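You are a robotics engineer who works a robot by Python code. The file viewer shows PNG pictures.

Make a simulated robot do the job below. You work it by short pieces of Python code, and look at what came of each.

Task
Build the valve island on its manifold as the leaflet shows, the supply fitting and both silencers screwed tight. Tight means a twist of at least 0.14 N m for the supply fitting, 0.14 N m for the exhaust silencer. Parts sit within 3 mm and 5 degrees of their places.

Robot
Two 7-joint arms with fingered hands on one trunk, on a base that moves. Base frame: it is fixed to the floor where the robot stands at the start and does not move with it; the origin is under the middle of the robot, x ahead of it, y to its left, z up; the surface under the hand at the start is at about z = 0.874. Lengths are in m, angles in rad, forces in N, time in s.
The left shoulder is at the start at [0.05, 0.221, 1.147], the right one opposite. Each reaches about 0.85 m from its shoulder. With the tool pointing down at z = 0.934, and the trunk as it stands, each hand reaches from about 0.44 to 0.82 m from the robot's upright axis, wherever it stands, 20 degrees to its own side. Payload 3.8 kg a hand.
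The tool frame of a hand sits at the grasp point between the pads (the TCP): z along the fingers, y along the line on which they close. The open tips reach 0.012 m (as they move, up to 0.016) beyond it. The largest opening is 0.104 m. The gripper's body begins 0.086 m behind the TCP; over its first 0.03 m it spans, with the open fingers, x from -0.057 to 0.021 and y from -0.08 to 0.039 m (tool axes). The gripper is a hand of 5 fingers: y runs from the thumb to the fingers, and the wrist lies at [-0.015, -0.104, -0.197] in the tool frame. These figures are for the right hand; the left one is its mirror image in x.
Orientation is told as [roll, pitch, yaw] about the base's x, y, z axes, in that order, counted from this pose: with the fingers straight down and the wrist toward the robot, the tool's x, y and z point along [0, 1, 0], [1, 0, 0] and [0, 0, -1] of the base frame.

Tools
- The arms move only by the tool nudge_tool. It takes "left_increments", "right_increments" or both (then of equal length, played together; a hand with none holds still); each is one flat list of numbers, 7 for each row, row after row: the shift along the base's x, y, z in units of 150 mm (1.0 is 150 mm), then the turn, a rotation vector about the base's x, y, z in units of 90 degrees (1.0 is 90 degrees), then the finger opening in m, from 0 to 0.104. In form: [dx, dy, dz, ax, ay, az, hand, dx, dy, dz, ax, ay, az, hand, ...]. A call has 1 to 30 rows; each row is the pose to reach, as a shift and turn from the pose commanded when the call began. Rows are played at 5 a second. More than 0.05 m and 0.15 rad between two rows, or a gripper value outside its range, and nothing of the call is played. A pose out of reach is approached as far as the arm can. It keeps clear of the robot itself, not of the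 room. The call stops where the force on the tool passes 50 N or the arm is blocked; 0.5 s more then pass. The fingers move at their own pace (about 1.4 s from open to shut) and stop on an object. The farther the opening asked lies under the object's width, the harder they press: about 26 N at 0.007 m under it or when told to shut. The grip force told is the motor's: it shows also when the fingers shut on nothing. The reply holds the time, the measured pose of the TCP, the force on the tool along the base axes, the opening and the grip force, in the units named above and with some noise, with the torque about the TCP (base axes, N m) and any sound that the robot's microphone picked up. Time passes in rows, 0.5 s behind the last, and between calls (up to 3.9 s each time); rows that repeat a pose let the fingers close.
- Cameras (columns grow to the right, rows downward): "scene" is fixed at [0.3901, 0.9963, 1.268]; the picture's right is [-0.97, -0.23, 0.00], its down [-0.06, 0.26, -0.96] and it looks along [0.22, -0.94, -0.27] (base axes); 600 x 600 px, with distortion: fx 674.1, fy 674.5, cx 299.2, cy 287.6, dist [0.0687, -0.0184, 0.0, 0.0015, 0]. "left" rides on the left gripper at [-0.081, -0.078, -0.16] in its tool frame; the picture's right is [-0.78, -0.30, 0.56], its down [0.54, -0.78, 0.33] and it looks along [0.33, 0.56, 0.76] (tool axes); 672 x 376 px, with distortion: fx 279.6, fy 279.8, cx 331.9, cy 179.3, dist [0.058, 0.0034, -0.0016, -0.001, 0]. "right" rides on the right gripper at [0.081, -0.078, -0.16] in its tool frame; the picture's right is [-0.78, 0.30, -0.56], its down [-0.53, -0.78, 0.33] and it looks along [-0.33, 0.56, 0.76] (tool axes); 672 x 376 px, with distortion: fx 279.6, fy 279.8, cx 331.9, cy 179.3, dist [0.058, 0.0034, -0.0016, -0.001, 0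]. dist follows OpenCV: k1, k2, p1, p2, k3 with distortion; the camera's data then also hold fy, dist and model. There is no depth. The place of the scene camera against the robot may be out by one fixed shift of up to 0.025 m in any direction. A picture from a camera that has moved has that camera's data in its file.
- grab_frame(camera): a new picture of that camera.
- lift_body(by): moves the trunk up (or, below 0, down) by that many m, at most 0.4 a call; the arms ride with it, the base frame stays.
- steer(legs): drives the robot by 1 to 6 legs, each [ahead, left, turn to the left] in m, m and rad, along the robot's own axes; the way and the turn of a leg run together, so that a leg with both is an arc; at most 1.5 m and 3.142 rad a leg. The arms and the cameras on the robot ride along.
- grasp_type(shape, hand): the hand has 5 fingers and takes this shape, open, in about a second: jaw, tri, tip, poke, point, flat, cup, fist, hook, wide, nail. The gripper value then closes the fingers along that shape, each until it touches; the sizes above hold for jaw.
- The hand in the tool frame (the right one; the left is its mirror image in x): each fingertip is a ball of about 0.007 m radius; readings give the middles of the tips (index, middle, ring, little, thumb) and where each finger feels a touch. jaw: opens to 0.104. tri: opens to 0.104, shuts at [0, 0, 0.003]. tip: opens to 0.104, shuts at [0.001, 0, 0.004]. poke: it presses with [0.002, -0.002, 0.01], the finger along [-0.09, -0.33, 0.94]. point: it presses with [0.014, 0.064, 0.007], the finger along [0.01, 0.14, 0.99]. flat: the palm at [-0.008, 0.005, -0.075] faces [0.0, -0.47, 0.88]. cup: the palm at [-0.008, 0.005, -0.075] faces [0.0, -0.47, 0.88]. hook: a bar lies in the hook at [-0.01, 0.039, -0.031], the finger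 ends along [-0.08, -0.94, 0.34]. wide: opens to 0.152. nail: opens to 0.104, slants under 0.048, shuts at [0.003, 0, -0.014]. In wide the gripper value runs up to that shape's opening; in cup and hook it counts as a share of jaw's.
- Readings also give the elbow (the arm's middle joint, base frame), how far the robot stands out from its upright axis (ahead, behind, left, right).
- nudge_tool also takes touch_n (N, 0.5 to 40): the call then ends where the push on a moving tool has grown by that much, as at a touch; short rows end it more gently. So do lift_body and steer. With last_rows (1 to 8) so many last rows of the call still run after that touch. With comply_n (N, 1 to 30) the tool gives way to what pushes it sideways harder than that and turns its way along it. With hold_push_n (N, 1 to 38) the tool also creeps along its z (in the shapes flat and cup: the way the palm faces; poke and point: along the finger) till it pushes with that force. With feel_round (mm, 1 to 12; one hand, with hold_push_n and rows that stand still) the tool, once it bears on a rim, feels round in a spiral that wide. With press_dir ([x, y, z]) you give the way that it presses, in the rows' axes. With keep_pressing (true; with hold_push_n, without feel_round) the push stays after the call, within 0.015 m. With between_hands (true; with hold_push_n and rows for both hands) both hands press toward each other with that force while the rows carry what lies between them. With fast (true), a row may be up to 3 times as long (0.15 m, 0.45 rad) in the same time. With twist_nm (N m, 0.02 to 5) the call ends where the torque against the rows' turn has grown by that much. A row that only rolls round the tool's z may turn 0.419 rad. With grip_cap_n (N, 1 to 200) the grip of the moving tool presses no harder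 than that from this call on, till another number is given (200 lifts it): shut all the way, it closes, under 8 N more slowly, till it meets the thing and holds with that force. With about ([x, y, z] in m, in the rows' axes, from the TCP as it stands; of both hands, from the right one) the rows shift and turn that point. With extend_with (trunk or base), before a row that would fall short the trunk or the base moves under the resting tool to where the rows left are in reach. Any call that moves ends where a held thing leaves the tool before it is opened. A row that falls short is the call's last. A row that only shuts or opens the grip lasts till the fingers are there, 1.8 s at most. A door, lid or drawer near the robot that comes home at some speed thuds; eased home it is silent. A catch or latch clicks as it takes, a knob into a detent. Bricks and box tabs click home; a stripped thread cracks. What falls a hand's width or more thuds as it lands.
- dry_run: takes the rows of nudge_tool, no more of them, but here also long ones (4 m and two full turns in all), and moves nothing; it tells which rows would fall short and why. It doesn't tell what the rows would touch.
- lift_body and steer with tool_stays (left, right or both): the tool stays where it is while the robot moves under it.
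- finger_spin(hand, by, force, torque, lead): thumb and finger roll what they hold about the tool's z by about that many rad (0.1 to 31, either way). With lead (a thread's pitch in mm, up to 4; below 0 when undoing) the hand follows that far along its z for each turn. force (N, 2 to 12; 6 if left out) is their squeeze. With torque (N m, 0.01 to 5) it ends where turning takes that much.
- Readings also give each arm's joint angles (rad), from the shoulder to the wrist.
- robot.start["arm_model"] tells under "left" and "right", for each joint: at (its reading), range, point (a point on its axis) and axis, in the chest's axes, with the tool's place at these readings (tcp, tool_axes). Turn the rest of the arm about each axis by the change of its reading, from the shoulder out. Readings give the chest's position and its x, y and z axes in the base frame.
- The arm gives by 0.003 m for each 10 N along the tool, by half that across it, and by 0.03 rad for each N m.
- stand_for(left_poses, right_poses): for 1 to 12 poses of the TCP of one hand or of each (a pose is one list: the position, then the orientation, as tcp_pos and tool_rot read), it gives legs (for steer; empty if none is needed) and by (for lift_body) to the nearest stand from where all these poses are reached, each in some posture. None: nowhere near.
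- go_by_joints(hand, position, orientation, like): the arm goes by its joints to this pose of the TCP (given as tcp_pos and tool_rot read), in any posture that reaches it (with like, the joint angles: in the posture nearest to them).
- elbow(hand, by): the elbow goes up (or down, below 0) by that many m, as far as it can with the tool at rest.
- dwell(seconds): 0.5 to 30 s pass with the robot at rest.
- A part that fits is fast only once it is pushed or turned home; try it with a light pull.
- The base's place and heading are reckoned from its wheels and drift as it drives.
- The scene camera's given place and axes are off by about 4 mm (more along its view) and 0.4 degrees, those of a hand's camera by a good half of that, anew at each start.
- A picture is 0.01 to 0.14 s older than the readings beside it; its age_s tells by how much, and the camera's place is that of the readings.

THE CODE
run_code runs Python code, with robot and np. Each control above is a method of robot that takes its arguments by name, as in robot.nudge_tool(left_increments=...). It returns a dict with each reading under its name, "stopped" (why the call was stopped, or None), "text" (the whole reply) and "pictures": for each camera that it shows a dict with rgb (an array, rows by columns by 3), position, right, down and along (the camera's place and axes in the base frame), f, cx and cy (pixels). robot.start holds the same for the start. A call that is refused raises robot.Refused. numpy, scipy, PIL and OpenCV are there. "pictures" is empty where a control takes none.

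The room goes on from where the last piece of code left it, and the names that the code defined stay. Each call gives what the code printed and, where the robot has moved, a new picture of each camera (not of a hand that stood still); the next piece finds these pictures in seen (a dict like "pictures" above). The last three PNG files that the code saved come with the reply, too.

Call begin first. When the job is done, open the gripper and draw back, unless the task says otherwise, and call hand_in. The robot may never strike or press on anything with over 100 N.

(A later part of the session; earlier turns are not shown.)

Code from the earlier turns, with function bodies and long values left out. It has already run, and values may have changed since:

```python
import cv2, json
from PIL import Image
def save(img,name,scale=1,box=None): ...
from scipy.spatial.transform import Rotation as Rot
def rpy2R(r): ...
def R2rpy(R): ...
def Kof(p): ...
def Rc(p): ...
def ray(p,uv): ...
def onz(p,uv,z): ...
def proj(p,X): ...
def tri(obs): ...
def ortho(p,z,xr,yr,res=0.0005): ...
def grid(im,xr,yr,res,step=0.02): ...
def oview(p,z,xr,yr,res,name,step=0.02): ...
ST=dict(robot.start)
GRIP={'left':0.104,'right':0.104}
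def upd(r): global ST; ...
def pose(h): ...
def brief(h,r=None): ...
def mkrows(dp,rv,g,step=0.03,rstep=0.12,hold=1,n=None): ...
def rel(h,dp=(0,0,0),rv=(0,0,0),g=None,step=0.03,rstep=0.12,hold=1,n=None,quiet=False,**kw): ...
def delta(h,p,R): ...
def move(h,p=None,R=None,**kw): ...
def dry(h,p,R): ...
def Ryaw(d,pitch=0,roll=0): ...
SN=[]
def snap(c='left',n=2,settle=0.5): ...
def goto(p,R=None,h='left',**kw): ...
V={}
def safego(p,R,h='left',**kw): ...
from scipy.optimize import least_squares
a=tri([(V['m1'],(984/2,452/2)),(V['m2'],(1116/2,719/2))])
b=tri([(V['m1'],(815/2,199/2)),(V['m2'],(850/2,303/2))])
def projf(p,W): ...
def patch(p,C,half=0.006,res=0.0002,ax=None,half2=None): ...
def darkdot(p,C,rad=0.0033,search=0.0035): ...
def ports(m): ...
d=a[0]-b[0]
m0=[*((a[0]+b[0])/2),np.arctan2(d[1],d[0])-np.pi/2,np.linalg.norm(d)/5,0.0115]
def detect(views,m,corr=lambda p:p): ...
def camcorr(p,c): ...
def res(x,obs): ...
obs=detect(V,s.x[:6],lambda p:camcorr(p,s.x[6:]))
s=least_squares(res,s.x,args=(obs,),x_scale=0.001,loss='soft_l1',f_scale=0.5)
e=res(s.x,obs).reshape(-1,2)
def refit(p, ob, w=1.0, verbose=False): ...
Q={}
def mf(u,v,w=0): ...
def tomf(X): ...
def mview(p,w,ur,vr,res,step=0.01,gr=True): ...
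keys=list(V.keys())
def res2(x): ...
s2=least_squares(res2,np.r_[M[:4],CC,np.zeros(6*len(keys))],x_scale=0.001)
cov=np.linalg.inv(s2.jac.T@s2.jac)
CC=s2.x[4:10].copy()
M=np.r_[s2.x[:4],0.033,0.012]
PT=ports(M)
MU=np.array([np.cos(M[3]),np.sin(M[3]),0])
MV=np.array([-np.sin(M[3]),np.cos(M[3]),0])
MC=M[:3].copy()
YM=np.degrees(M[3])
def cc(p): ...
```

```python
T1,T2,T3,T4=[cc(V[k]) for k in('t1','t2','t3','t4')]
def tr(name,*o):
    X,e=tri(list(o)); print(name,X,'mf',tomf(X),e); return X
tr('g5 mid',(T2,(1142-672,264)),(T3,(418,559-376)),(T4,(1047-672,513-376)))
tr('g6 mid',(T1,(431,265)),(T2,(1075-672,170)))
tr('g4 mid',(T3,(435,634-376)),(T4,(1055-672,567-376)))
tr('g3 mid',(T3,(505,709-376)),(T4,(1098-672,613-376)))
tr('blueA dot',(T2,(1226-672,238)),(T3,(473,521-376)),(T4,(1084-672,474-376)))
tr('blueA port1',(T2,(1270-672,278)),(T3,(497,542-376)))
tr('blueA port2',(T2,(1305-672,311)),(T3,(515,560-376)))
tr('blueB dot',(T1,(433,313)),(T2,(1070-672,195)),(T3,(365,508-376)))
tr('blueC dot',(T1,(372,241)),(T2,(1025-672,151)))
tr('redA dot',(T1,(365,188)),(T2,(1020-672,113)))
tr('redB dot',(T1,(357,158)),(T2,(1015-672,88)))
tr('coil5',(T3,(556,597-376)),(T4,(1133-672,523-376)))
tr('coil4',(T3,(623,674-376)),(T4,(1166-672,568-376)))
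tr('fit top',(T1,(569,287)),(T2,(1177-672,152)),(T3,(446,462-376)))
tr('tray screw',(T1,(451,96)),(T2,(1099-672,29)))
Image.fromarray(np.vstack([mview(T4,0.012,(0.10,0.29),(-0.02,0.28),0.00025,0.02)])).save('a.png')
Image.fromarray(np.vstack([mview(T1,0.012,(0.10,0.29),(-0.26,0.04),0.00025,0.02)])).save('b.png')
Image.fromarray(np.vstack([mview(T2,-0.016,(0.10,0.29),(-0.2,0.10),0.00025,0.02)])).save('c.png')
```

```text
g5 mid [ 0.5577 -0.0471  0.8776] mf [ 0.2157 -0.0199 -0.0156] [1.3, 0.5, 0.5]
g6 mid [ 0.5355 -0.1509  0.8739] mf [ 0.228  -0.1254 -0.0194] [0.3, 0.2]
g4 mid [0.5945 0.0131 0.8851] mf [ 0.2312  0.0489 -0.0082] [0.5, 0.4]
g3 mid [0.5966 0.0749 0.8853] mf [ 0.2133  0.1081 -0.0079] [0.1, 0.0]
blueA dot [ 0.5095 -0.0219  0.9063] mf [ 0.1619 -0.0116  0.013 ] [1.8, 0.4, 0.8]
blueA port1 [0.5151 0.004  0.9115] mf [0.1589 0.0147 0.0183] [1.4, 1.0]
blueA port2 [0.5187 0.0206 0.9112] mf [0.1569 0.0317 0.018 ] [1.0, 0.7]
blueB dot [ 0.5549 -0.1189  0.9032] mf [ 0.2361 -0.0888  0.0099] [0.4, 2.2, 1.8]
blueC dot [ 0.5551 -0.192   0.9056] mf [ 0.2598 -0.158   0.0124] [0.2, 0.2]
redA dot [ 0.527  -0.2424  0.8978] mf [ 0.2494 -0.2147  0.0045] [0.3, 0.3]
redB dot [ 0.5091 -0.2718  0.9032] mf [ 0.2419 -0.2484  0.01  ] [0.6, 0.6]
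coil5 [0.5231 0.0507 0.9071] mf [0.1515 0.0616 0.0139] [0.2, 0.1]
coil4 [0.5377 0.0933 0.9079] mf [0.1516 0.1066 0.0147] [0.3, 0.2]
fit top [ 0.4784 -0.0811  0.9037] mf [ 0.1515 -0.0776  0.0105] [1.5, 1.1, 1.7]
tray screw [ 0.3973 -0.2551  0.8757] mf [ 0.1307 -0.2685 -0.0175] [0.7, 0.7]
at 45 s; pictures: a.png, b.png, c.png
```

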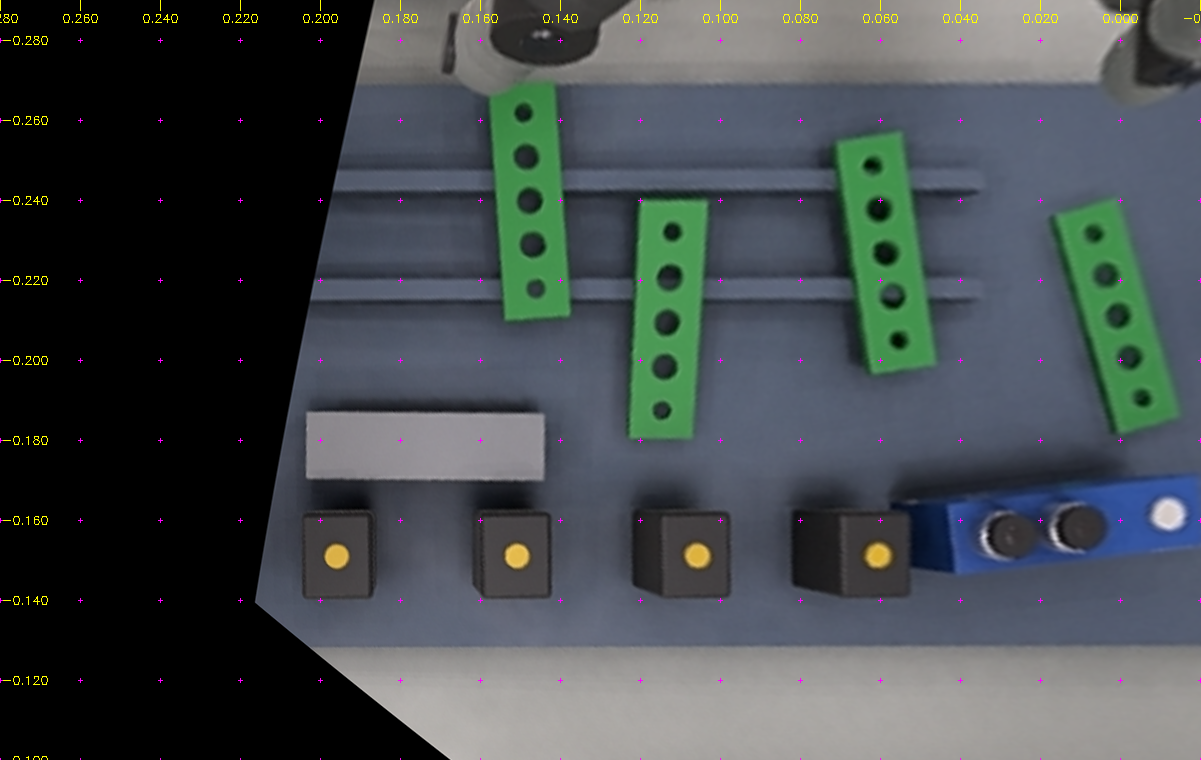

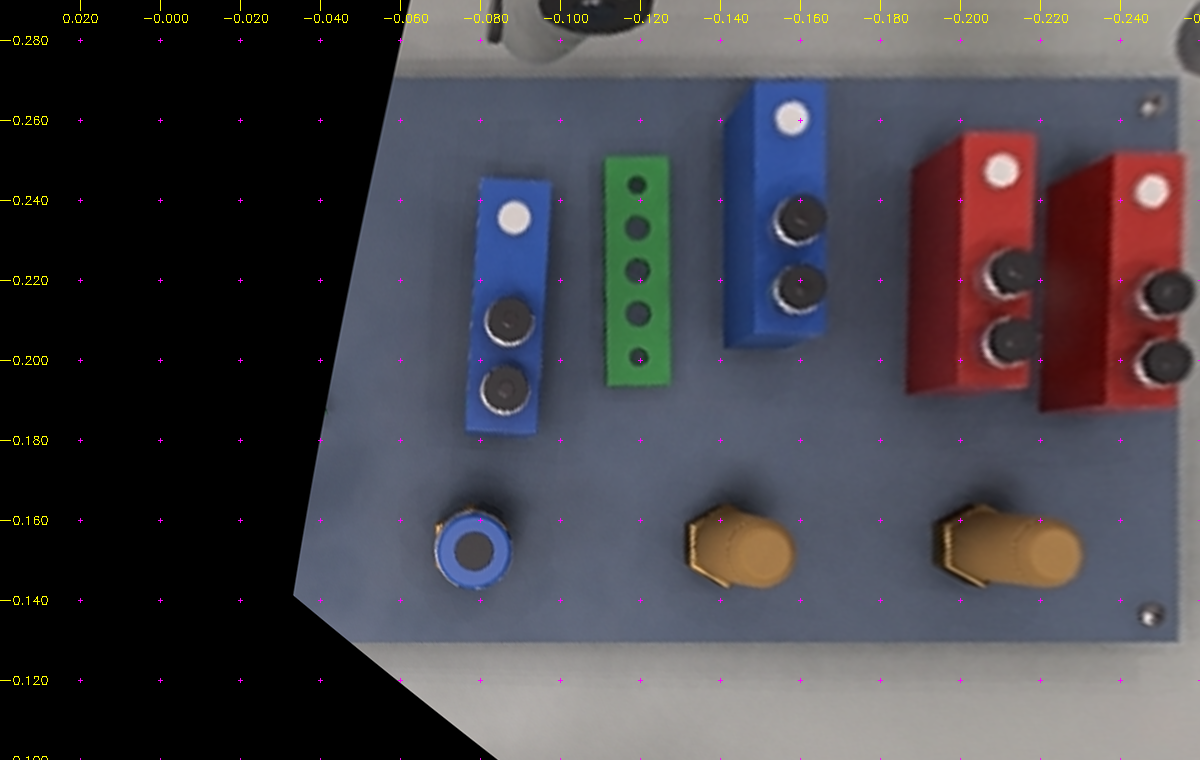

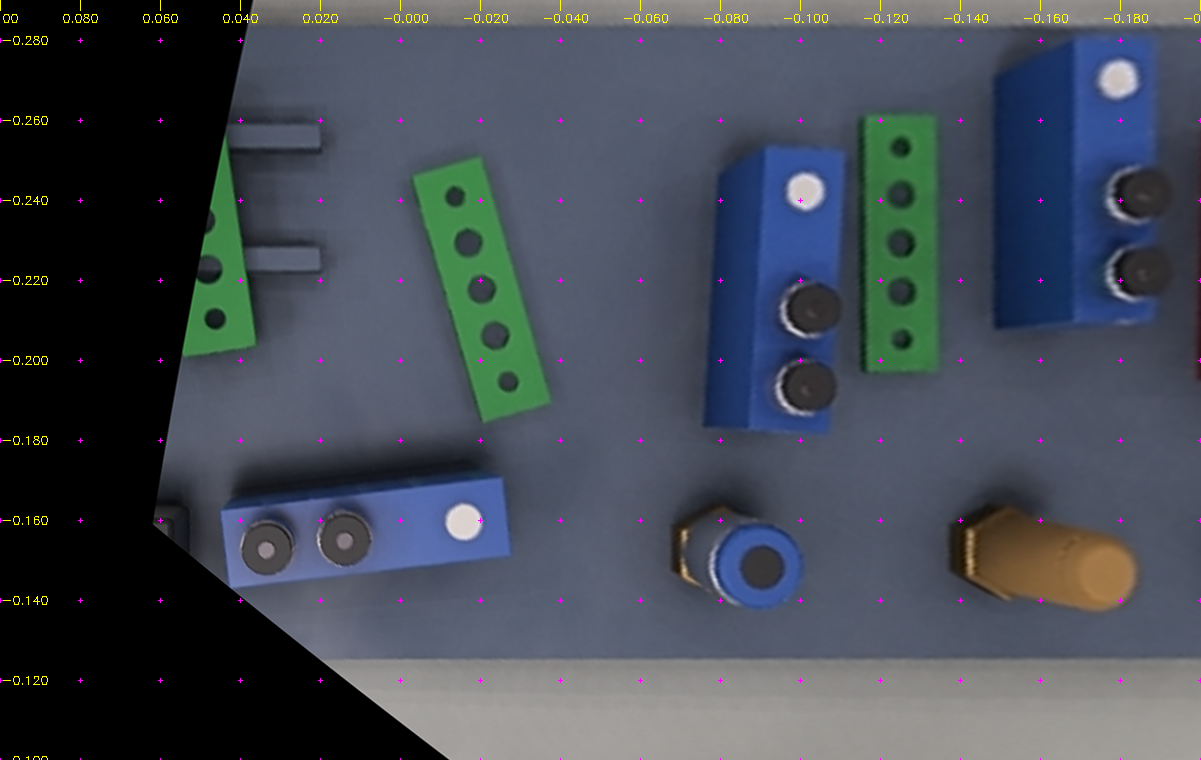

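```python
YW=YM-90
safego([0.55,0.2,1.03],Ryaw(YW))
ims=[];sims=[]
for sh in('tri','tip','nail'):
    upd(robot.grasp_type(shape=sh,hand='left'));GRIP['left']=0.104
    print(sh,'open',ST['left_finger_gap'],ST['left_fingertips'])
    for g in(0.074,0.064,0.03,0.018):
        rel('left',g=g,hold=3,quiet=True);print(sh,g,ST['left_finger_gap'],ST['left_fingertips'],np.array(ST['left_tcp_pos']))
        if g in(0.064,0.018):
            ims.append(snap('left',1,0)['rgb'][60:376,150:480]);sc=snap('scene',2,0);c=proj(sc,ST['left_tcp_pos'])[0].astype(int);sims.append(cv2.resize(sc['rgb'][c[1]-130:c[1]+30,c[0]-80:c[0]+80],None,fx=2.8,fy=2.8,interpolation=cv2.INTER_CUBIC))
Image.fromarray(np.vstack([np.hstack(ims[0::2]),np.hstack(ims[1::2])])).save('a.png')
Image.fromarray(np.vstack([np.hstack(sims[0::2]),np.hstack(sims[1::2])])).save('b.png')
```

```text
left t 47.3 pos [0.5477 0.1994 1.0315] rot [   0.06   -0.11 -109.26] F [0.5, 0.9, 0.4] T [-0.01, -0.04, 0.0] gap 0.1036 gf 0.1 stop None
   elbow [0.3095, 0.4026, 1.1076] [2.155, 0.764, -1.473, 1.19, 2.327, -1.789, -1.255]
tri open 0.1021 [[-0.0081, 0.058, 0.0033], [0.0087, 0.0593, 0.0041], [0.0242, -0.0068, -0.0524], [0.0361, -0.009, -0.0538], [0.0004, -0.0592, 0.0016]]
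tri 0.074 0.0729 [[-0.008, 0.0443, 0.0041], [0.0094, 0.0433, 0.0044], [0.0252, -0.0062, -0.0553], [0.0366, -0.0083, -0.0624], [0.0001, -0.0451, 0.0037]] [0.5484 0.2006 1.0295]
tri 0.064 0.0633 [[-0.0079, 0.0396, 0.0036], [0.0081, 0.0392, 0.0047], [0.0252, -0.0062, -0.0553], [0.0356, -0.0077, -0.0617], [-0.0006, -0.0393, 0.0025]] [0.5484 0.2006 1.0295]
tri 0.03 0.0291 [[-0.0088, 0.0221, 0.0035], [0.0094, 0.0205, 0.0043], [0.0252, -0.0062, -0.0553], [0.0356, -0.0077, -0.0617], [0.0004, -0.0222, 0.0026]] [0.5484 0.2006 1.0295]
tri 0.018 0.0172 [[-0.0085, 0.016, 0.0041], [0.0089, 0.0161, 0.0045], [0.0252, -0.0062, -0.0553], [0.0368, -0.008, -0.0616], [0.0004, -0.0174, 0.0031]] [0.5484 0.2006 1.0295]
tip open 0.093 [[-0.0014, 0.0577, 0.0025], [0.0091, -0.0054, -0.043], [0.0252, -0.0062, -0.0553], [0.0368, -0.008, -0.0616], [-0.0002, -0.0571, 0.0023]]
tip 0.074 0.0729 [[0.0008, 0.0444, 0.0038], [0.0091, -0.0036, -0.0471], [0.0252, -0.0062, -0.0553], [0.0363, -0.0085, -0.0619], [0.0, -0.0448, 0.0028]] [0.5484 0.2006 1.0295]
tip 0.064 0.0627 [[-0.0008, 0.0386, 0.0041], [0.0091, -0.0036, -0.0471], [0.0252, -0.0062, -0.0553], [0.0374, -0.0074, -0.0619], [0.0003, -0.0401, 0.0026]] [0.5484 0.2007 1.0295]
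tip 0.03 0.028 [[-0.0006, 0.0218, 0.0044], [0.0091, -0.0036, -0.0471], [0.0251, -0.0066, -0.0562], [0.0353, -0.0078, -0.062], [0.0, -0.0235, 0.0031]] [0.5484 0.2006 1.0295]
tip 0.018 0.0178 [[-0.0006, 0.0159, 0.0044], [0.0091, -0.0036, -0.0471], [0.0253, -0.0074, -0.0546], [0.037, -0.0082, -0.0626], [0.0, -0.0174, 0.0029]] [0.5484 0.2007 1.0295]
nail open 0.1026 [[0.0003, 0.058, 0.0035], [0.0091, -0.0036, -0.0471], [0.0253, -0.0074, -0.0546], [0.037, -0.0082, -0.0626], [0.0004, -0.0594, 0.0017]]
nail 0.074 0.0751 [[0.0003, 0.0443, 0.0042], [0.0091, -0.0036, -0.0471], [0.0253, -0.0074, -0.0546], [0.0358, -0.008, -0.0615], [-0.0001, -0.0449, 0.0026]] [0.5484 0.2006 1.0295]
nail 0.064 0.0634 [[0.0, 0.0391, -0.002], [0.0091, -0.0036, -0.0471], [0.0253, -0.0074, -0.0546], [0.0378, -0.0081, -0.0617], [-0.0003, -0.0399, -0.0022]] [0.5484 0.2006 1.0295]
nail 0.03 0.0298 [[-0.0018, 0.0219, -0.0145], [0.0091, -0.0036, -0.0471], [0.0253, -0.0074, -0.0546], [0.0369, -0.0083, -0.0621], [-0.0019, -0.0226, -0.0148]] [0.5484 0.2007 1.0295]
nail 0.018 0.0179 [[-0.0026, 0.0161, -0.0148], [0.0091, -0.0036, -0.0471], [0.0253, -0.0074, -0.0546], [0.036, -0.0079, -0.0615], [-0.0026, -0.0165, -0.0147]] [0.5484 0.2006 1.0295]
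at 69 s; pictures: scene, left, a.png, b.png
```

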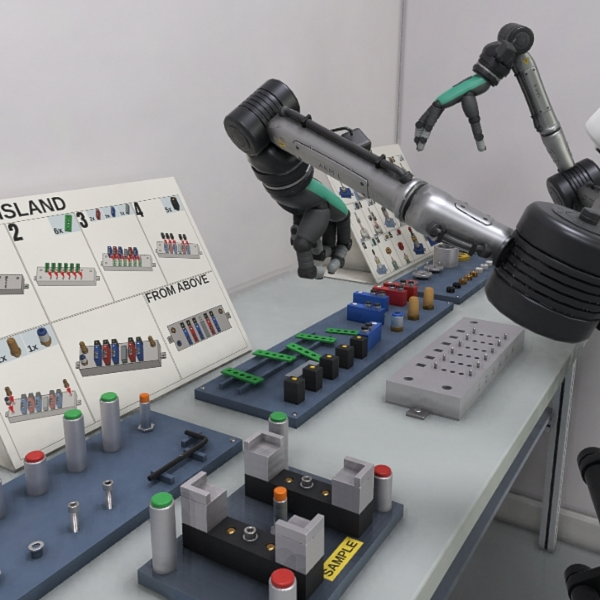

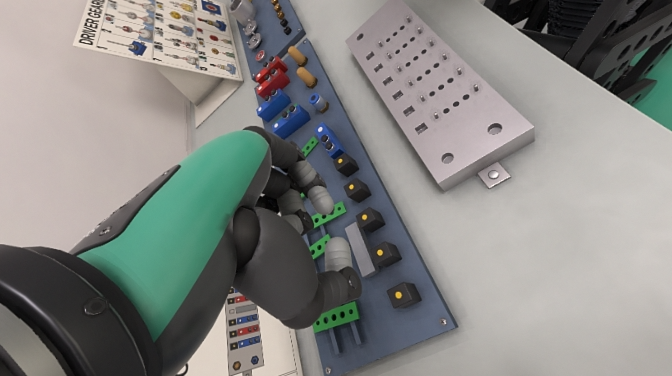

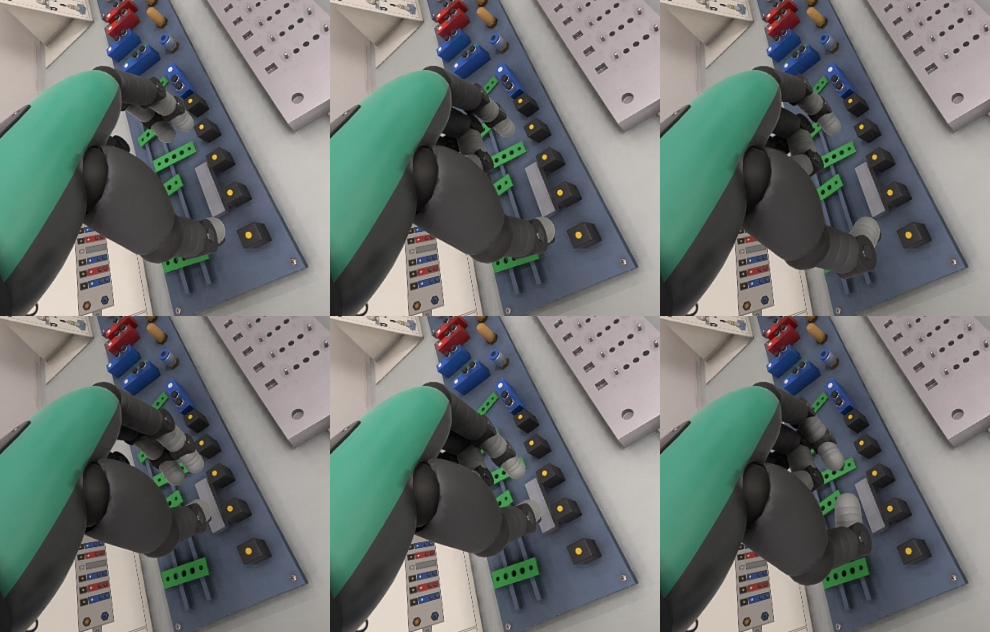

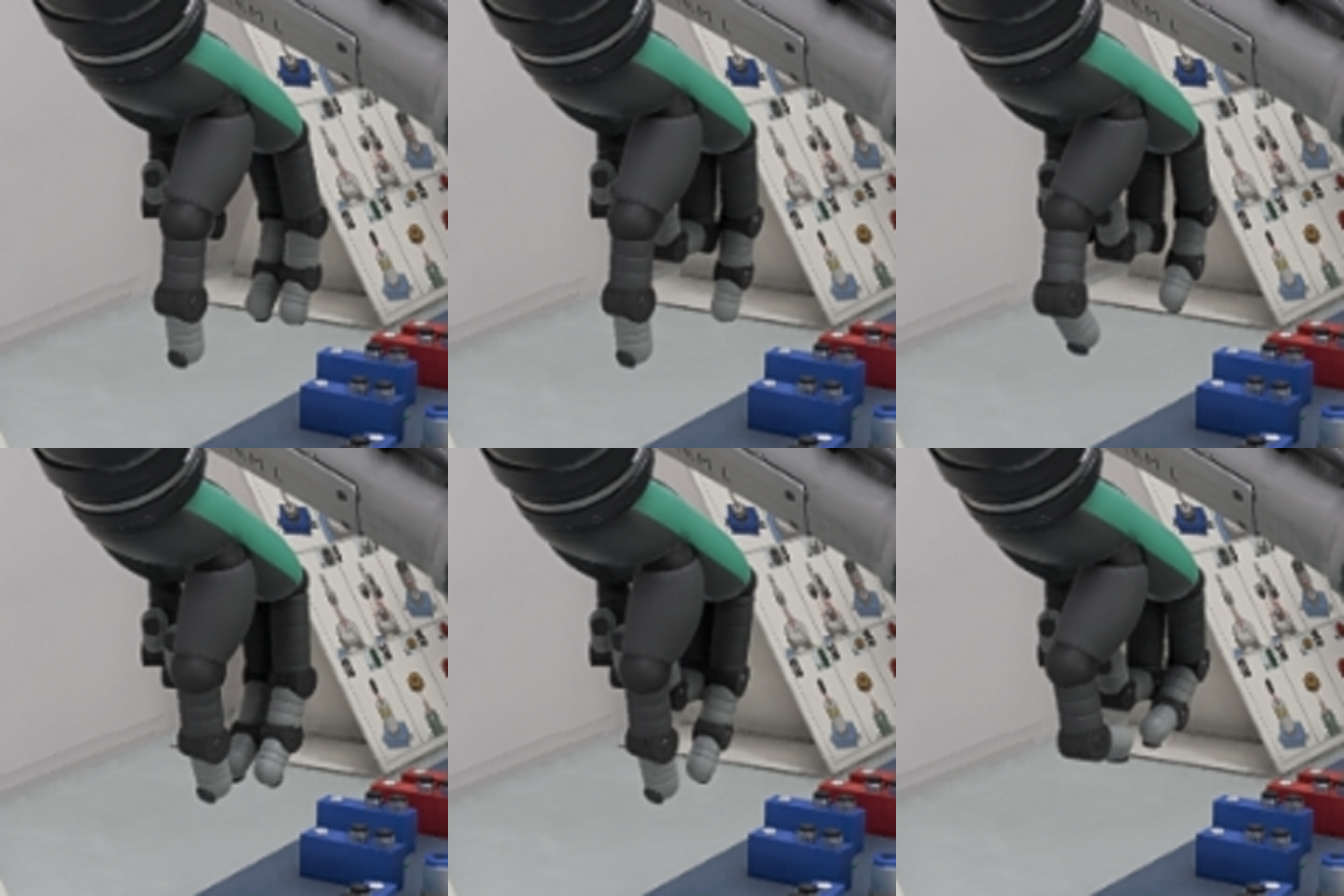

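```python
def rectpts(L,W,z=0,ds=0.0012,m=0.0012,c=(0,0)):
    P_=[];N=[]
    for s_ in np.arange(-L/2+m,L/2-m+1e-9,ds):
        for sg in(1,-1): P_.append([c[0]+s_,c[1]+sg*W/2,z]);N.append([0,sg,0])
    for s_ in np.arange(-W/2+m,W/2-m+1e-9,ds*0.7):
        for sg in(1,-1): P_.append([c[0]+sg*L/2,c[1]+s_,z]);N.append([sg,0,0])
    return np.array(P_,float),np.array(N,float)
def circpts(c,r,z=0,n=16,sg=-1):
    a=np.arange(n)*2*np.pi/n;N=np.c_[np.cos(a),np.sin(a),0*a]
    return np.array([c[0],c[1],z])+r*N,sg*N
def cat(*a): return np.vstack([x[0] for x in a]),np.vstack([x[1] for x in a])
def gmodel(L=0.064,W=0.018,r1=0.0026,r2=0.0035):
    return cat(rectpts(L,W),*[circpts((0.012*j,0),r1 if abs(j)==2 else r2) for j in range(-2,3)])
def isgreen(c): return (c[:,1]>1.35*c[:,0])&(c[:,1]>1.3*c[:,2])&(c[:,1]>60)
def findedges(p,X,N,test,rng=2.5,minstep=8):
    uv=projf(p,X);t=np.cross(N,np.array([0,0,1.]))  # placeholder
    return uv
def edgesearch(p,X,Nw,Tw,test,rng,minstep=10):
    uv=projf(p,X);tu=projf(p,X+Tw*1e-4)-uv;nu=projf(p,X+Nw*1e-4)-uv
    n=np.c_[-tu[:,1],tu[:,0]];n/=np.linalg.norm(n,axis=1)[:,None]+1e-12;n*=np.sign((n*nu).sum(1))[:,None]
    ss=np.arange(-rng-2,rng+2.01,0.125);G=(uv[:,None,:]+ss[None,:,None]*n[:,None,:]).astype(np.float32)
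    if 'f32' not in p: p['f32']=cv2.GaussianBlur(p['rgb'].astype(np.float32),(0,0),0.5)
    pr=cv2.remap(p['f32'],G[...,0],G[...,1],cv2.INTER_CUBIC)
    d=np.linalg.norm(pr[:,8:]-pr[:,:-8],axis=2);sd=ss[4:-4]
    ok=np.zeros(len(X),bool);off=np.zeros(len(X))
    H,Wd=p['rgb'].shape[:2]
    for i in range(len(X)):
        if not(3<uv[i,0]<Wd-4 and 3<uv[i,1]<H-4): continue
        di=d[i];pk=np.where((di[1:-1]>=di[:-2])&(di[1:-1]>di[2:])&(di[1:-1]>minstep)&(np.abs(sd[1:-1])<=rng))[0]+1
        if len(pk)==0: continue
        ins=pr[i,np.clip(pk+4-11,0,len(ss)-1)];good=test(ins)
        pk=pk[good]
        if len(pk)==0: continue
        k=pk[0] if FIRST[0] else pk[np.argmax(di[pk]*np.exp(-(sd[pk]/rng)**2))]
        lo=max(k-4,0);hi=min(k+5,len(di));w=np.clip(di[lo:hi]-0.7*di[k],0,None)
        off[i]=(w*sd[lo:hi]).sum()/w.sum();ok[i]=True
    return ok,uv+off[:,None]*n,n
FIRST=[False]
def fitpose(views,model,c,R,test,prior=(0.01,0.01,0.01,0.2,0.2,0.3),rngs=(4,3,2,1.2,1.0),extra=None,minstep=10,sig=0.3):
    # c,R : initial pose in base frame; prior sigmas: translation (part axes), rotation (part axes)
    if isinstance(views,dict): views=[views]
    Pm,Nm=model[:2];Tm=model[2] if len(model)>2 else np.cross(Nm,[0,0,1.]);c=np.array(c,float);x=np.zeros(7);pr=np.array(prior)
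    def pz(x): return c+R@x[:3],R@Rot.from_rotvec(x[3:6]).as_matrix()
    for rng in rngs:
        c1,R1=pz(x);E=[edgesearch(p,c1+Pm@R1.T,Nm@R1.T,Tm@R1.T,test,rng,minstep) for p in views]
        def f(x):
            c1,R1=pz(x);o=[]
            for p,(ok,e,n) in zip(views,E):
                r_=(((projf(p,c1+Pm[ok]@R1.T)-e[ok])*n[ok]).sum(1)+x[6]*1000)/sig; k=max(0.7,rng*0.8)
                o.append(np.sign(r_)*k*np.sqrt(np.log1p((r_/k)**2)))
            o.append(x[:6]/pr);o.append([x[6]*1000/0.1])
            if extra: o.append(extra(c1,R1))
            return np.concatenate(o)
        t=least_squares(f,x,x_scale=[1e-3]*3+[1e-2]*3+[1e-4]);x=t.x
    c1,R1=pz(x);rs=np.concatenate([((projf(p,c1+Pm[ok]@R1.T)-e[ok])*n[ok]).sum(1) for p,(ok,e,n) in zip(views,E)])
    sdv=np.sqrt(np.diag(np.linalg.pinv(t.jac.T@t.jac)))
    return dict(c=c1,R=R1,n=len(rs),med=float(np.median(np.abs(rs))) if len(rs) else 9,sd=sdv,bias=x[6]*1000,E=E,cost=t.cost)
RM=np.c_[MU,MV,[0,0,1]]
def Rpart(yaw,pitch=0,roll=0): return RM@Rot.from_euler('xyz',[roll,pitch,yaw],degrees=True).as_matrix()
def show(f,name=''):
    print(name,'mf(mm)',(tomf(f['c'])*1000).round(2),'rpy',Rot.from_matrix(RM.T@f['R']).as_euler('xyz',degrees=True).round(2),'n',f['n'],'med %.2f'%f['med'],'bias %.2f'%f['bias'],'sd',(f['sd'][:3]*1000).round(2),np.degrees(f['sd'][3:6]).round(2))
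def overlay(p,pts,center,half=60,sc=5,cols=((255,0,0),(255,255,0),(0,255,255),(255,0,255))):
    c=projf(p,np.array(center)).round().astype(int);x0,y0=c[0]-half,c[1]-half
    Mx=np.array([[sc,0,-sc*x0+(sc-1)/2],[0,sc,-sc*y0+(sc-1)/2]],float)
    im=cv2.warpAffine(p['rgb'],Mx,(2*half*sc,2*half*sc),flags=cv2.INTER_CUBIC)
    for X,col in zip(pts,cols):
        for u in projf(p,np.array(X)): 
            q=Mx@np.r_[u,1]
            if np.abs(q).max()<1e4: cv2.circle(im,(int(round(q[0])),int(round(q[1]))),1,col,-1)
    return im
def wp(f,model): return f['c']+model[0]@f['R'].T
GM=gmodel()
G0={'g5':([T2,T3],(0.2165,-0.020,-0.016),15),'g4':([T3,T4],(0.231,0.049,-0.008),8),'g3':([T3,T4],(0.2133,0.108,-0.008),-3),'g6':([T1,T2],(0.228,-0.1254,-0.016),0),'g2':([T4],(0.246,0.147,-0.008),4)}
GF={};ims=[]
for k,(vs,c,yw) in G0.items():
    for p in vs:
        f=fitpose(p,GM,mf(*c),Rpart(yw),isgreen);show(f,k);GF[k]=f
    ims.append(overlay(p,[wp(f,GM)],f['c'],60,4))
Image.fromarray(np.vstack([np.hstack(ims[:3]),np.hstack(ims[3:]+[ims[0]*0])])).save('a.png')
```

```text
g5 mf(mm) [217.72 -20.32 -15.69] rpy [ 3.16 -0.36 16.17] n 222 med 0.10 bias -0.05 sd [0.04 0.07 0.39] [0.76 0.82 0.18]
g5 mf(mm) [216.62 -21.16 -15.37] rpy [ 0.85 -0.04 16.13] n 222 med 0.07 bias -0.03 sd [0.05 0.2  0.39] [0.49 0.83 0.42]
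g4 mf(mm) [232.37  48.28  -7.4 ] rpy [ 1.64 -0.04  8.63] n 222 med 0.08 bias 0.04 sd [0.07 0.14 0.58] [0.76 0.76 0.2 ]
g4 mf(mm) [232.36  47.55  -8.71] rpy [1.13 0.36 8.5 ] n 222 med 0.15 bias 0.14 sd [0.11 0.42 0.75] [0.52 0.77 0.45]
g3 mf(mm) [213.61 107.49  -7.73] rpy [ -5.03 -12.75  -0.04] n 222 med 0.11 bias -0.09 sd [0.07 0.02 0.39] [1.17 0.66 0.17]
g3 mf(mm) [213.41 107.1   -9.23] rpy [  1.39 -13.24   0.55] n 222 med 0.08 bias 0.04 sd [0.11 0.11 0.39] [0.69 0.85 0.29]
g6 mf(mm) [ 228.97 -125.27  -17.24] rpy [ 2.5  -1.24  0.78] n 222 med 0.12 bias -0.09 sd [0.17 0.18 0.87] [0.95 0.87 0.2 ]
g6 mf(mm) [ 229.34 -125.43  -16.31] rpy [ 1.24 -0.11  0.46] n 222 med 0.06 bias -0.00 sd [0.09 0.4  0.7 ] [0.5  0.82 0.48]
g2 mf(mm) [246.71 144.72  -9.04] rpy [ 0.34 -0.65  4.16] n 216 med 0.07 bias 0.04 sd [0.25 0.14 0.89] [1.29 0.64 0.12]
at 69 s; pictures: a.png
```

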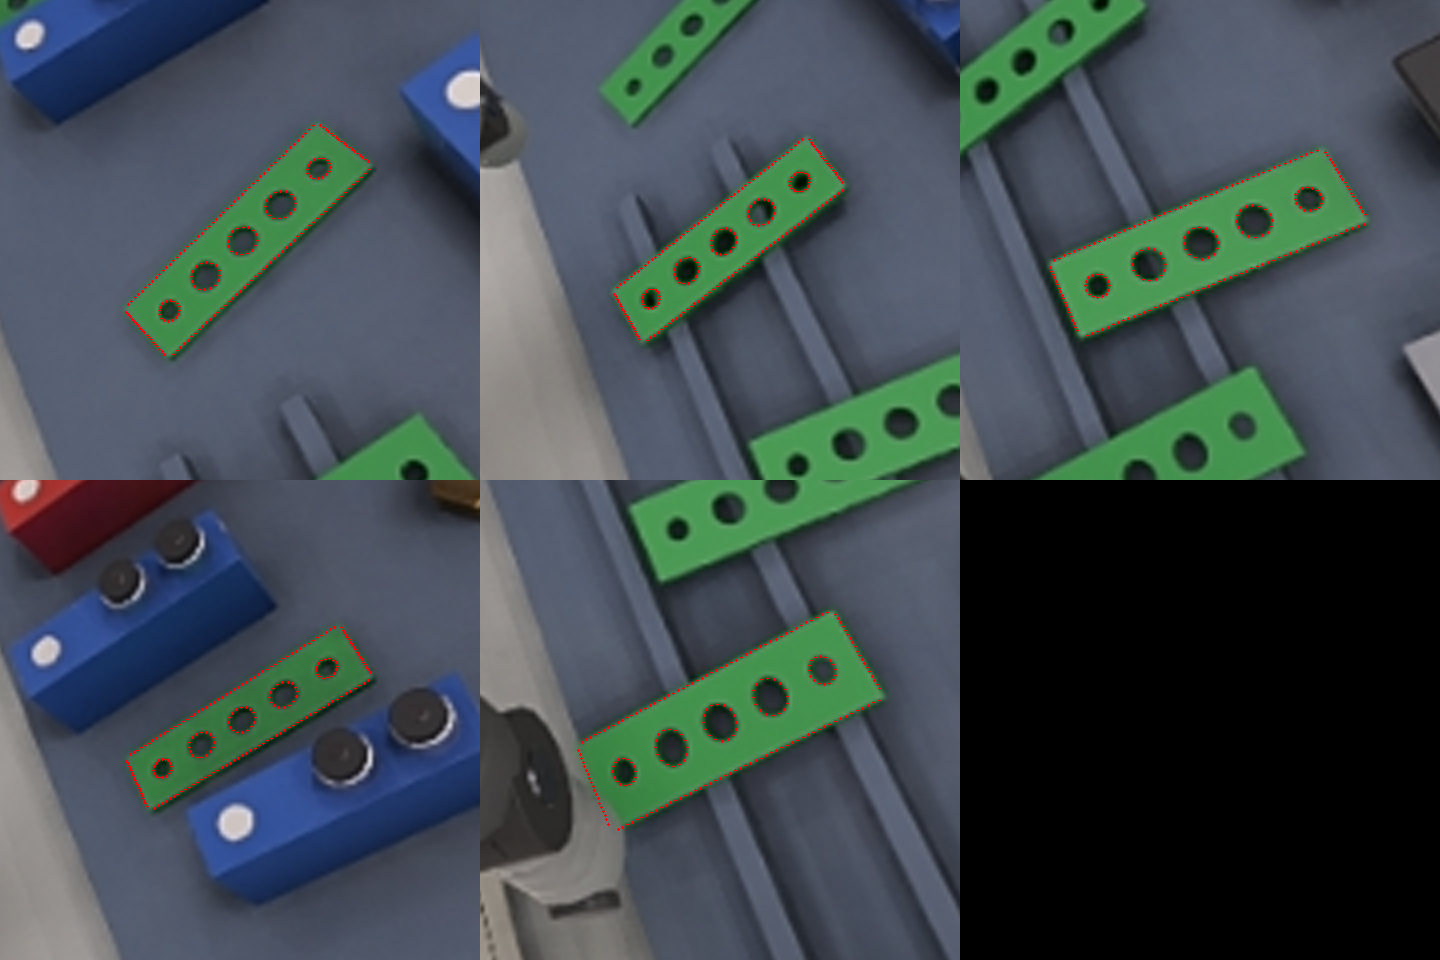

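```python
hs=[];hr=[]
for p in SN:
    if p['cam']=='left' and 'st' in p:
        T=np.array(p['st']['left_tcp_pos']);R=rpy2R(p['st']['left_tool_rot']);hs.append(R.T@(p['position']-T));hr.append(R.T@Rc(p))
print(np.mean(hs,0),np.std(hs,0))
HEp=np.mean(hs,0);HER=Rot.from_matrix(np.array(hr)).mean().as_matrix()
HEp=HEp+HER@CC[:3];HER=HER@Rot.from_rotvec(CC[3:]).as_matrix()
def toolof(q):
    R=Rc(q)@HER.T; return q['position']-R@HEp,R
def locports(p,rows=range(6)):
    q=cc(p)
    for it in range(2):
        ob=[]
        for i in rows:
            for j in range(3):
                r=darkdot(q,PT[i,j])
                if r is not None: ob.append((PT[i,j],r[0]))
        q=refit(cc(p),ob,0.5)
    q['nob']=len(ob);return q
upd(robot.grasp_type(shape='tip',hand='left'));rel('left',g=0.028,hold=2,quiet=True)
safego(mf(0.02,-0.112,0.06),Ryaw(YW))
safego(mf(0.02,-0.112,0.022),Ryaw(YW))
p=snap();q=locports(p);T,R=toolof(q);print(q['nob'],q['rms'],tomf(T),tomf(ST['left_tcp_pos']))
r=rel('left',(0,0,-0.016),step=0.001,touch_n=2);print(r['text'])
p=snap();brief('left');q=locports(p);T,R=toolof(q);print(q['nob'],q['rms'],tomf(T),tomf(ST['left_tcp_pos']),ST['left_mean force'])
```

```text
[-0.0799 -0.0777 -0.1608] [0.0007 0.001  0.0009]
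left t 76.0 pos [ 0.3448 -0.0677  0.9525] rot [   0.06    0.11 -108.58] F [-0.3, 0.1, 0.0] T [0.0, -0.02, 0.02] gap 0.0295 gf 0.1 stop None
   elbow [0.3376, 0.3515, 1.1307] [2.203, 0.553, -1.562, 2.03, 2.208, -1.026, -0.485]
left t 77.0 pos [ 0.3435 -0.073   0.9162] rot [   0.      0.06 -108.69] F [-0.1, 0.3, 0.3] T [-0.02, 0.02, 0.01] gap 0.0295 gf 0.0 stop None
   elbow [0.3442, 0.3483, 1.1197] [2.161, 0.541, -1.632, 2.061, 2.136, -0.948, -0.485]
6 0.05464350911131037 [ 0.0206 -0.113   0.0227] [ 0.0213 -0.1134  0.023 ]
left t 80.6 pos [ 0.3433 -0.0748  0.904 ] rot [  -0.06    0.06 -108.63] F [-0.2, 0.3, 1.0] T [-0.01, 0.0, -0.03] gap 0.029 gf 0.1 stop stopped in row 13 (left hand): the force on the tool changed by as much as was asked; the commanded pose now lies on the row's line, as far along as the tool got
time_s: 80.6
left_tcp_pos: [0.3433, -0.0748, 0.904]
left_tool_rot: [-0.001, 0.001, -1.896]
left_wrist_force: [-0.2, 0.3, 1.0]
left_wrist_torque: [-0.01, 0.0, -0.03]
left_finger_gap: 0.029
left_gripper_force: 0.1
left_shape: tip
left_fingertips: [[-0.0002, 0.0207, 0.004], [0.0091, -0.0036, -0.0471], [0.0253, -0.0074, -0.0546], [0.0368, -0.0081, -0.0625], [0.0008, -0.0218, 0.0029]]
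left_touch: [[-0.0025, 0.0227, 0.0128], -, -, -, -]
left_joint angles: [2.142, 0.536, -1.648, 2.068, 2.108, -0.927, -0.482]
left_elbow: [0.3446, 0.345, 1.1128]
right_tcp_pos: [0.4159, -0.4192, 1.1498]
right_tool_rot: [0.002, 0.002, 0.0]
right_wrist_force: [-0.1, -0.2, 0.8]
right_wrist_torque: [0.0, 0.0, -0.02]
right_finger_gap: 0.1033
right_gripper_force: 0.0
right_shape: jaw
right_fingertips: [[0.0059, 0.0582, 0.0031], [-0.0111, 0.059, 0.0039], [-0.0275, 0.0593, -0.0002], [-0.0424, 0.0572, -0.0187], [-0.0003, -0.0596, 0.0019]]
right_joint angles: [1.868, 1.374, -0.538, 1.777, -1.604, 2.0, -2.806]
right_elbow: [0.1612, -0.5051, 1.0625]
left joints allow a turn about the tool's z of: [2.793, -1.745]
trunk travel left (down, up): [-0.13, 0.327]
robot x, y, heading: [0.0007, -0.0001, -0.001]
stands out: [0.492, 0.316, 0.397, 0.571]
chest position: [0.0488, -0.0007, 1.048]
chest axes: [[0.9615, 0.0, -0.2749], [0.0, 1.0, 0.0001], [0.2749, -0.0001, 0.9615]]
stopped in row 13 (left hand): the force on the tool changed by as much as was asked; the commanded pose now lies on the row's line, as far along as the tool got
left t 81.1 pos [ 0.3435 -0.0749  0.9045] rot [   0.06   -0.06 -108.63] F [0.4, 0.3, 2.5] T [-0.06, 0.04, 0.02] gap 0.0269 gf 0.0 stop None
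6 0.0724662991289799 [ 0.0207 -0.1148  0.0109] [ 0.0218 -0.1151  0.0113] [-0.24, 0.09, 1.04]
at 81 s; pictures: scene, left
```

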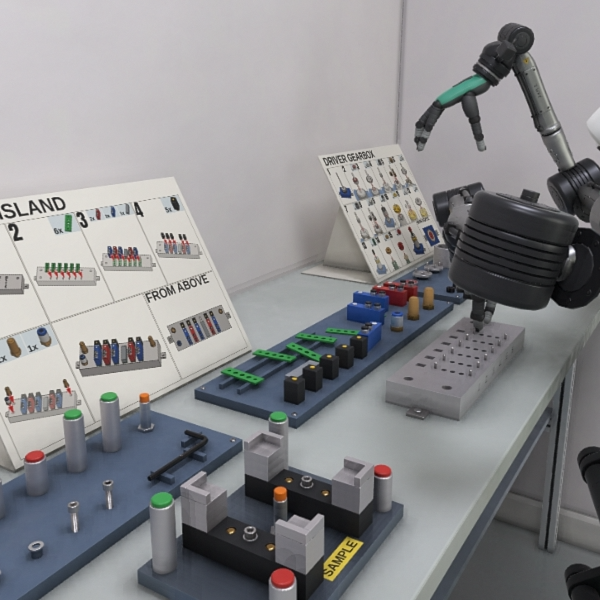

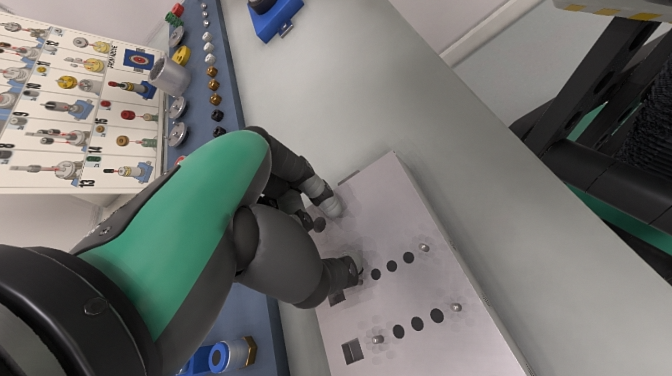

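```python
rel('left',(0,0,0.06))
for p in SN:
    if p['cam']=='left' and 'st' in p:
        T=np.array(p['st']['left_tcp_pos']);R=rpy2R(p['st']['left_tool_rot']);print(p['id'],(R.T@(p['position']-T)*1000).round(1),np.degrees(Rot.from_matrix(R.T@Rc(p)@HER.T).as_rotvec()).round(2),p['st']['left_tool_rot'],p['st']['chest position'])
```

```text
left t 82.3 pos [ 0.3414 -0.0738  0.9641] rot [   0.06    0.06 -108.63] F [-0.4, -0.2, -0.2] T [-0.03, -0.01, 0.01] gap 0.0303 gf 0.0 stop None
1 [ -79.1  -77.3 -158.9] [ 0.25 -0.03 -0.18] [0.003, -0.003, -1.869] [0.0114, 0.0001, 1.1522]
2 [ -79.1  -77.6 -159.9] [ 0.22  0.02 -0.14] [-0.002, 0.005, -1.867] [0.0527, 0.0004, 1.0429]
3 [ -80.   -77.8 -160.6] [ 0.17 -0.08 -0.18] [0.002, 0.0, -1.867] [0.0529, 0.0005, 1.0424]
4 [ -80.9  -78.  -162.9] [ 0.24 -0.06 -0.19] [0.002, 0.0, -1.867] [0.0528, -0.0004, 1.0419]
5 [ -80.6  -77.3 -161.5] [ 0.28 -0.17 -0.16] [-0.005, 0.002, -1.867] [0.053, -0.0005, 1.0418]
6 [ -80.1  -78.9 -160. ] [ 0.06 -0.07 -0.16] [0.003, -0.004, -2.263] [0.0529, -0.0004, 1.0416]
7 [ -78.9  -79.  -160.6] [ 0.14 -0.03 -0.16] [0.0, 0.001, -1.402] [0.0504, 0.0003, 1.0461]
8 [ -78.9  -78.4 -159.9] [ 0.1  -0.03 -0.17] [-0.003, -0.002, -0.87] [0.0513, -0.0007, 1.0451]
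9 [ -80.5  -77.  -160.1] [ 0.22 -0.02 -0.06] [-0.002, 0.005, -0.293] [0.0513, -0.0006, 1.0451]
10 [ -78.9  -78.3 -159.9] [ 0.09  0.11 -0.2 ] [0.003, 0.204, -1.316] [0.0514, -0.0006, 1.0447]
11 [ -79.7  -76.9 -160.1] [ 0.13 -0.05 -0.13] [0.261, 0.006, -1.864] [0.0512, -0.0007, 1.0454]
12 [ -80.7  -78.2 -160.9] [ 0.26 -0.04 -0.23] [0.001, -0.004, -1.867] [0.0515, -0.0007, 1.0445]
13 [ -81.4  -79.2 -160.8] [ 0.23 -0.05 -0.21] [0.001, 0.0, -1.867] [0.0522, 0.0006, 1.0426]
14 [ -80.   -78.9 -161.2] [ 0.32 -0.09 -0.14] [0.003, -0.001, -1.866] [0.0511, -0.0006, 1.0449]
15 [ -80.6  -77.9 -161. ] [ 0.21 -0.11 -0.2 ] [-0.007, 0.002, -1.867] [0.0509, -0.0006, 1.0454]
16 [ -80.8  -79.9 -159.6] [ 0.06 -0.05 -0.22] [-0.002, 0.002, -1.867] [0.0511, -0.0007, 1.0448]
17 [ -79.4  -76.7 -161.5] [ 0.17 -0.07 -0.09] [0.002, -0.002, -1.905] [0.051, -0.0003, 1.0467]
19 [ -79.4  -76.6 -161.5] [ 0.17 -0.07 -0.09] [0.002, -0.002, -1.905] [0.051, -0.0003, 1.0467]
21 [ -79.4  -76.6 -161.5] [ 0.17 -0.07 -0.09] [0.002, -0.002, -1.905] [0.051, -0.0003, 1.0467]
23 [ -79.4  -76.6 -161.5] [ 0.17 -0.07 -0.09] [0.002, -0.002, -1.905] [0.051, -0.0003, 1.0467]
25 [ -79.4  -76.7 -161.5] [ 0.17 -0.07 -0.09] [0.002, -0.002, -1.905] [0.051, -0.0002, 1.0467]
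27 [ -79.4  -76.7 -161.5] [ 0.17 -0.07 -0.09] [0.002, -0.002, -1.905] [0.051, -0.0003, 1.0467]
29 [ -81.4  -76.8 -161.4] [ 0.2   0.03 -0.16] [-0.001, 0.001, -1.896] [0.0489, -0.0007, 1.048]
30 [ -80.7  -78.3 -161.3] [ 0.27 -0.07 -0.12] [0.001, -0.001, -1.896] [0.0488, -0.0006, 1.0481]
at 82 s; pictures: scene, left
```

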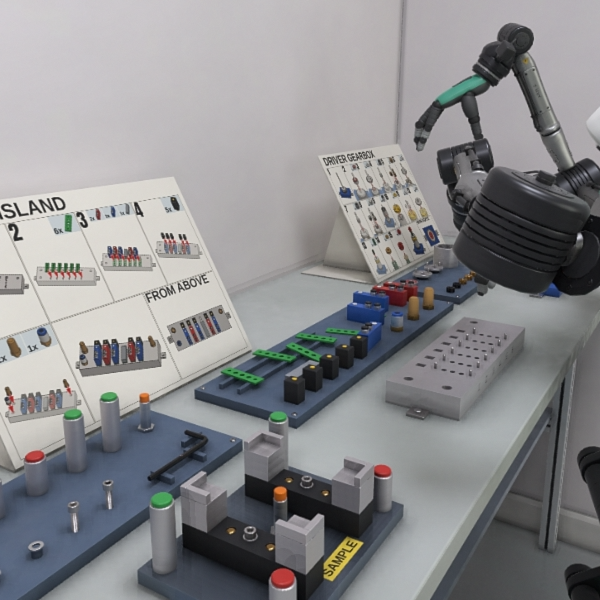

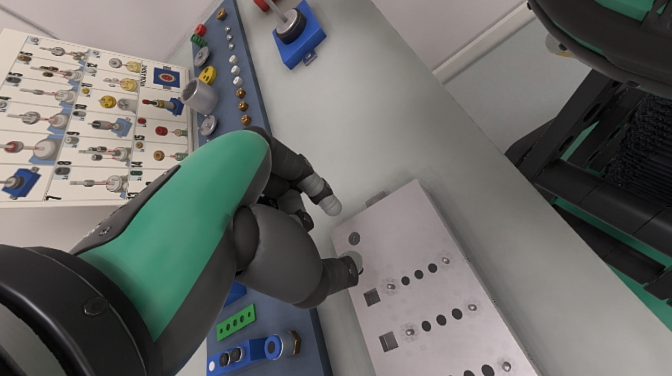

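```python
HE0p=np.mean(hs[:17]+hs[-2:],0);HE0R=Rot.from_matrix(np.array(hr)).mean().as_matrix()
def fromtool(p,T,R,hp=None,hR=None):
    q=dict(p);q['position']=T+R@(HEp if hp is None else hp);q['right'],q['down'],q['along']=(R@(HER if hR is None else hR)).T;return q
A=[];B=[]
for k in keys:
    p=V[k];q=refit(cc(p),[(PT[i,j],uv) for kk,i,j,uv,_ in obs if kk==k],0.2);T,R=toolof(q)
    Ts=np.array(p['st']['left_tcp_pos']);Rs=rpy2R(p['st']['left_tool_rot']);Tc,Rc_=toolof(cc(p))
    A.append(np.r_[(T-Ts)*1000,np.degrees(Rot.from_matrix(R@Rs.T).as_rotvec())]);B.append(np.r_[(T-Tc)*1000,np.degrees(Rot.from_matrix(R@Rc_.T).as_rotvec())])
    print(k,A[-1].round(2),B[-1].round(2))
print(np.std(A,0),np.std(B,0))
```

```text
m1 [ 0.83 -0.04  0.01  0.05 -0.02 -0.01] [-0.11  0.34  0.86  0.04  0.06  0.  ]
m2 [ 0.14  0.08 -0.34  0.04  0.02  0.01] [ 0.26 -0.07 -0.12  0.05 -0.   -0.03]
m3 [-0.05  0.7   0.08  0.02  0.08  0.01] [ 0.75 -0.04 -1.93 -0.04  0.09 -0.03]
m4 [-1.17  0.21  0.87  0.07  0.26  0.04] [-0.08  0.08  0.36 -0.05  0.18  0.03]
m5 [ 0.31  0.14  0.03 -0.12 -0.03 -0.02] [ 0.02 -0.7   0.7  -0.03 -0.12 -0.03]
m6 [-0.2   1.23 -0.04 -0.01 -0.12 -0.04] [-1.06 -0.1   0.    0.03 -0.09 -0.05]
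m7 [ 0.6  -0.36 -0.93  0.01  0.04 -0.03] [ 0.09 -1.37 -0.23  0.06  0.11 -0.05]
m8 [ 1.01  0.11 -0.82  0.08  0.12 -0.04] [ 0.48  1.01 -0.1   0.03  0.09  0.05]
m9 [ 1.12  1.09 -0.04 -0.04 -0.18  0.02] [-0.19  0.25  0.4  -0.    0.01 -0.01]
m10 [ 0.13 -0.47 -0.62 -0.08  0.02  0.03] [ 0.17  0.53 -0.11 -0.04  0.01  0.06]
m11 [-0.23  0.87 -0.13  0.1   0.01  0.12] [ 0.18 -0.08 -0.17  0.03  0.04  0.04]
[0.6303 0.5431 0.4743 0.0668 0.1117 0.0452] [0.434  0.5934 0.6972 0.039  0.0839 0.0387]
at 82 s; pictures: none, as the robot has not moved
```

```python
def look(n=2,settle=0.5):
    p=snap('left',n,settle)
    Tc,Rc_=toolof(cc(p));Ts=np.array(p['st']['left_tcp_pos']);Rs=rpy2R(p['st']['left_tool_rot'])
    R=Rot.from_matrix(np.array([Rc_,Rs])).mean().as_matrix()
    q=fromtool(p,(Tc+Ts)/2,R);return q
def intool(q,f):
    T,R=toolof(q);return R.T@(f['c']-T),R.T@f['R']
def yawof(R): return np.degrees(np.arctan2((RM.T@R)[1,0],(RM.T@R)[0,0]))
def Rtool(yawpart=0,pitch=0):
    # tool x along the part's long axis, z down
    return Rpart(yawpart,pitch)@np.diag([1,-1,-1.])
print(np.degrees(R2rpy(Rtool(0))))
def servo(q,Tt,Rt,**kw):
    T,R=toolof(q);dp=Tt-T;rv=Rot.from_matrix(Rt@R.T).as_rotvec()
    print('  servo d(mm)',(RM.T@dp*1000).round(2),'rot',np.degrees(RM.T@rv).round(2))
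    return rel('left',dp,rv,**kw)
safego(mf(0.10,-0.05,0.085),Rtool(0))
safego(mf(0.2375,0.049,0.06),Rtool(8.5))
safego(mf(0.2375,0.049,0.02),Rtool(8.5))
q=look();f=fitpose(q,GM,mf(0.2324,0.048,-0.0083),Rpart(8.5),isgreen,prior=(0.004,0.004,0.001,0.01,0.01,0.1));show(f);print(intool(q,f))
Image.fromarray(overlay(q,[wp(f,GM)],f['c'],90,5)).save('a.png')
```

```text
[   0.        0.     -108.7551]
left t 83.6 pos [ 0.4371 -0.0394  0.9771] rot [  -0.17   -0.06 -108.58] F [0.2, 0.4, -1.0] T [0.01, -0.03, -0.01] gap 0.0303 gf 0.0 stop None
   elbow [0.3408, 0.3458, 1.1183] [2.152, 0.539, -1.541, 1.71, 2.285, -1.222, -0.745]
left t 85.5 pos [0.6041 0.0077 0.9569] rot [   0.23   -0.17 -100.5 ] F [-0.2, -0.6, 1.1] T [0.0, -0.03, -0.02] gap 0.0303 gf 0.0 stop None
   elbow [0.3679, 0.2849, 1.0936] [2.046, 0.335, -1.553, 1.005, 2.25, -1.419, -1.07]
left t 86.3 pos [0.6004 0.0099 0.9097] rot [   0.23   -0.06 -100.5 ] F [0.8, 0.3, 0.2] T [0.02, 0.01, -0.03] gap 0.0303 gf 0.1 stop None
   elbow [0.3663, 0.3029, 1.0762] [1.979, 0.382, -1.585, 1.093, 2.225, -1.333, -1.086]
 mf(mm) [233.29  46.85  -8.42] rpy [0.14 0.   8.48] n 199 med 0.07 bias 0.02 sd [0.17 0.19 0.45] [0.4  0.32 0.16]
(array([-0.0046,  0.0009,  0.0255]), array([[ 1.    , -0.0038,  0.0042],
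       [-0.0038, -1.    ,  0.0042],
       [ 0.0042, -0.0043, -1.    ]]))
at 87 s; pictures: scene, left, a.png
```

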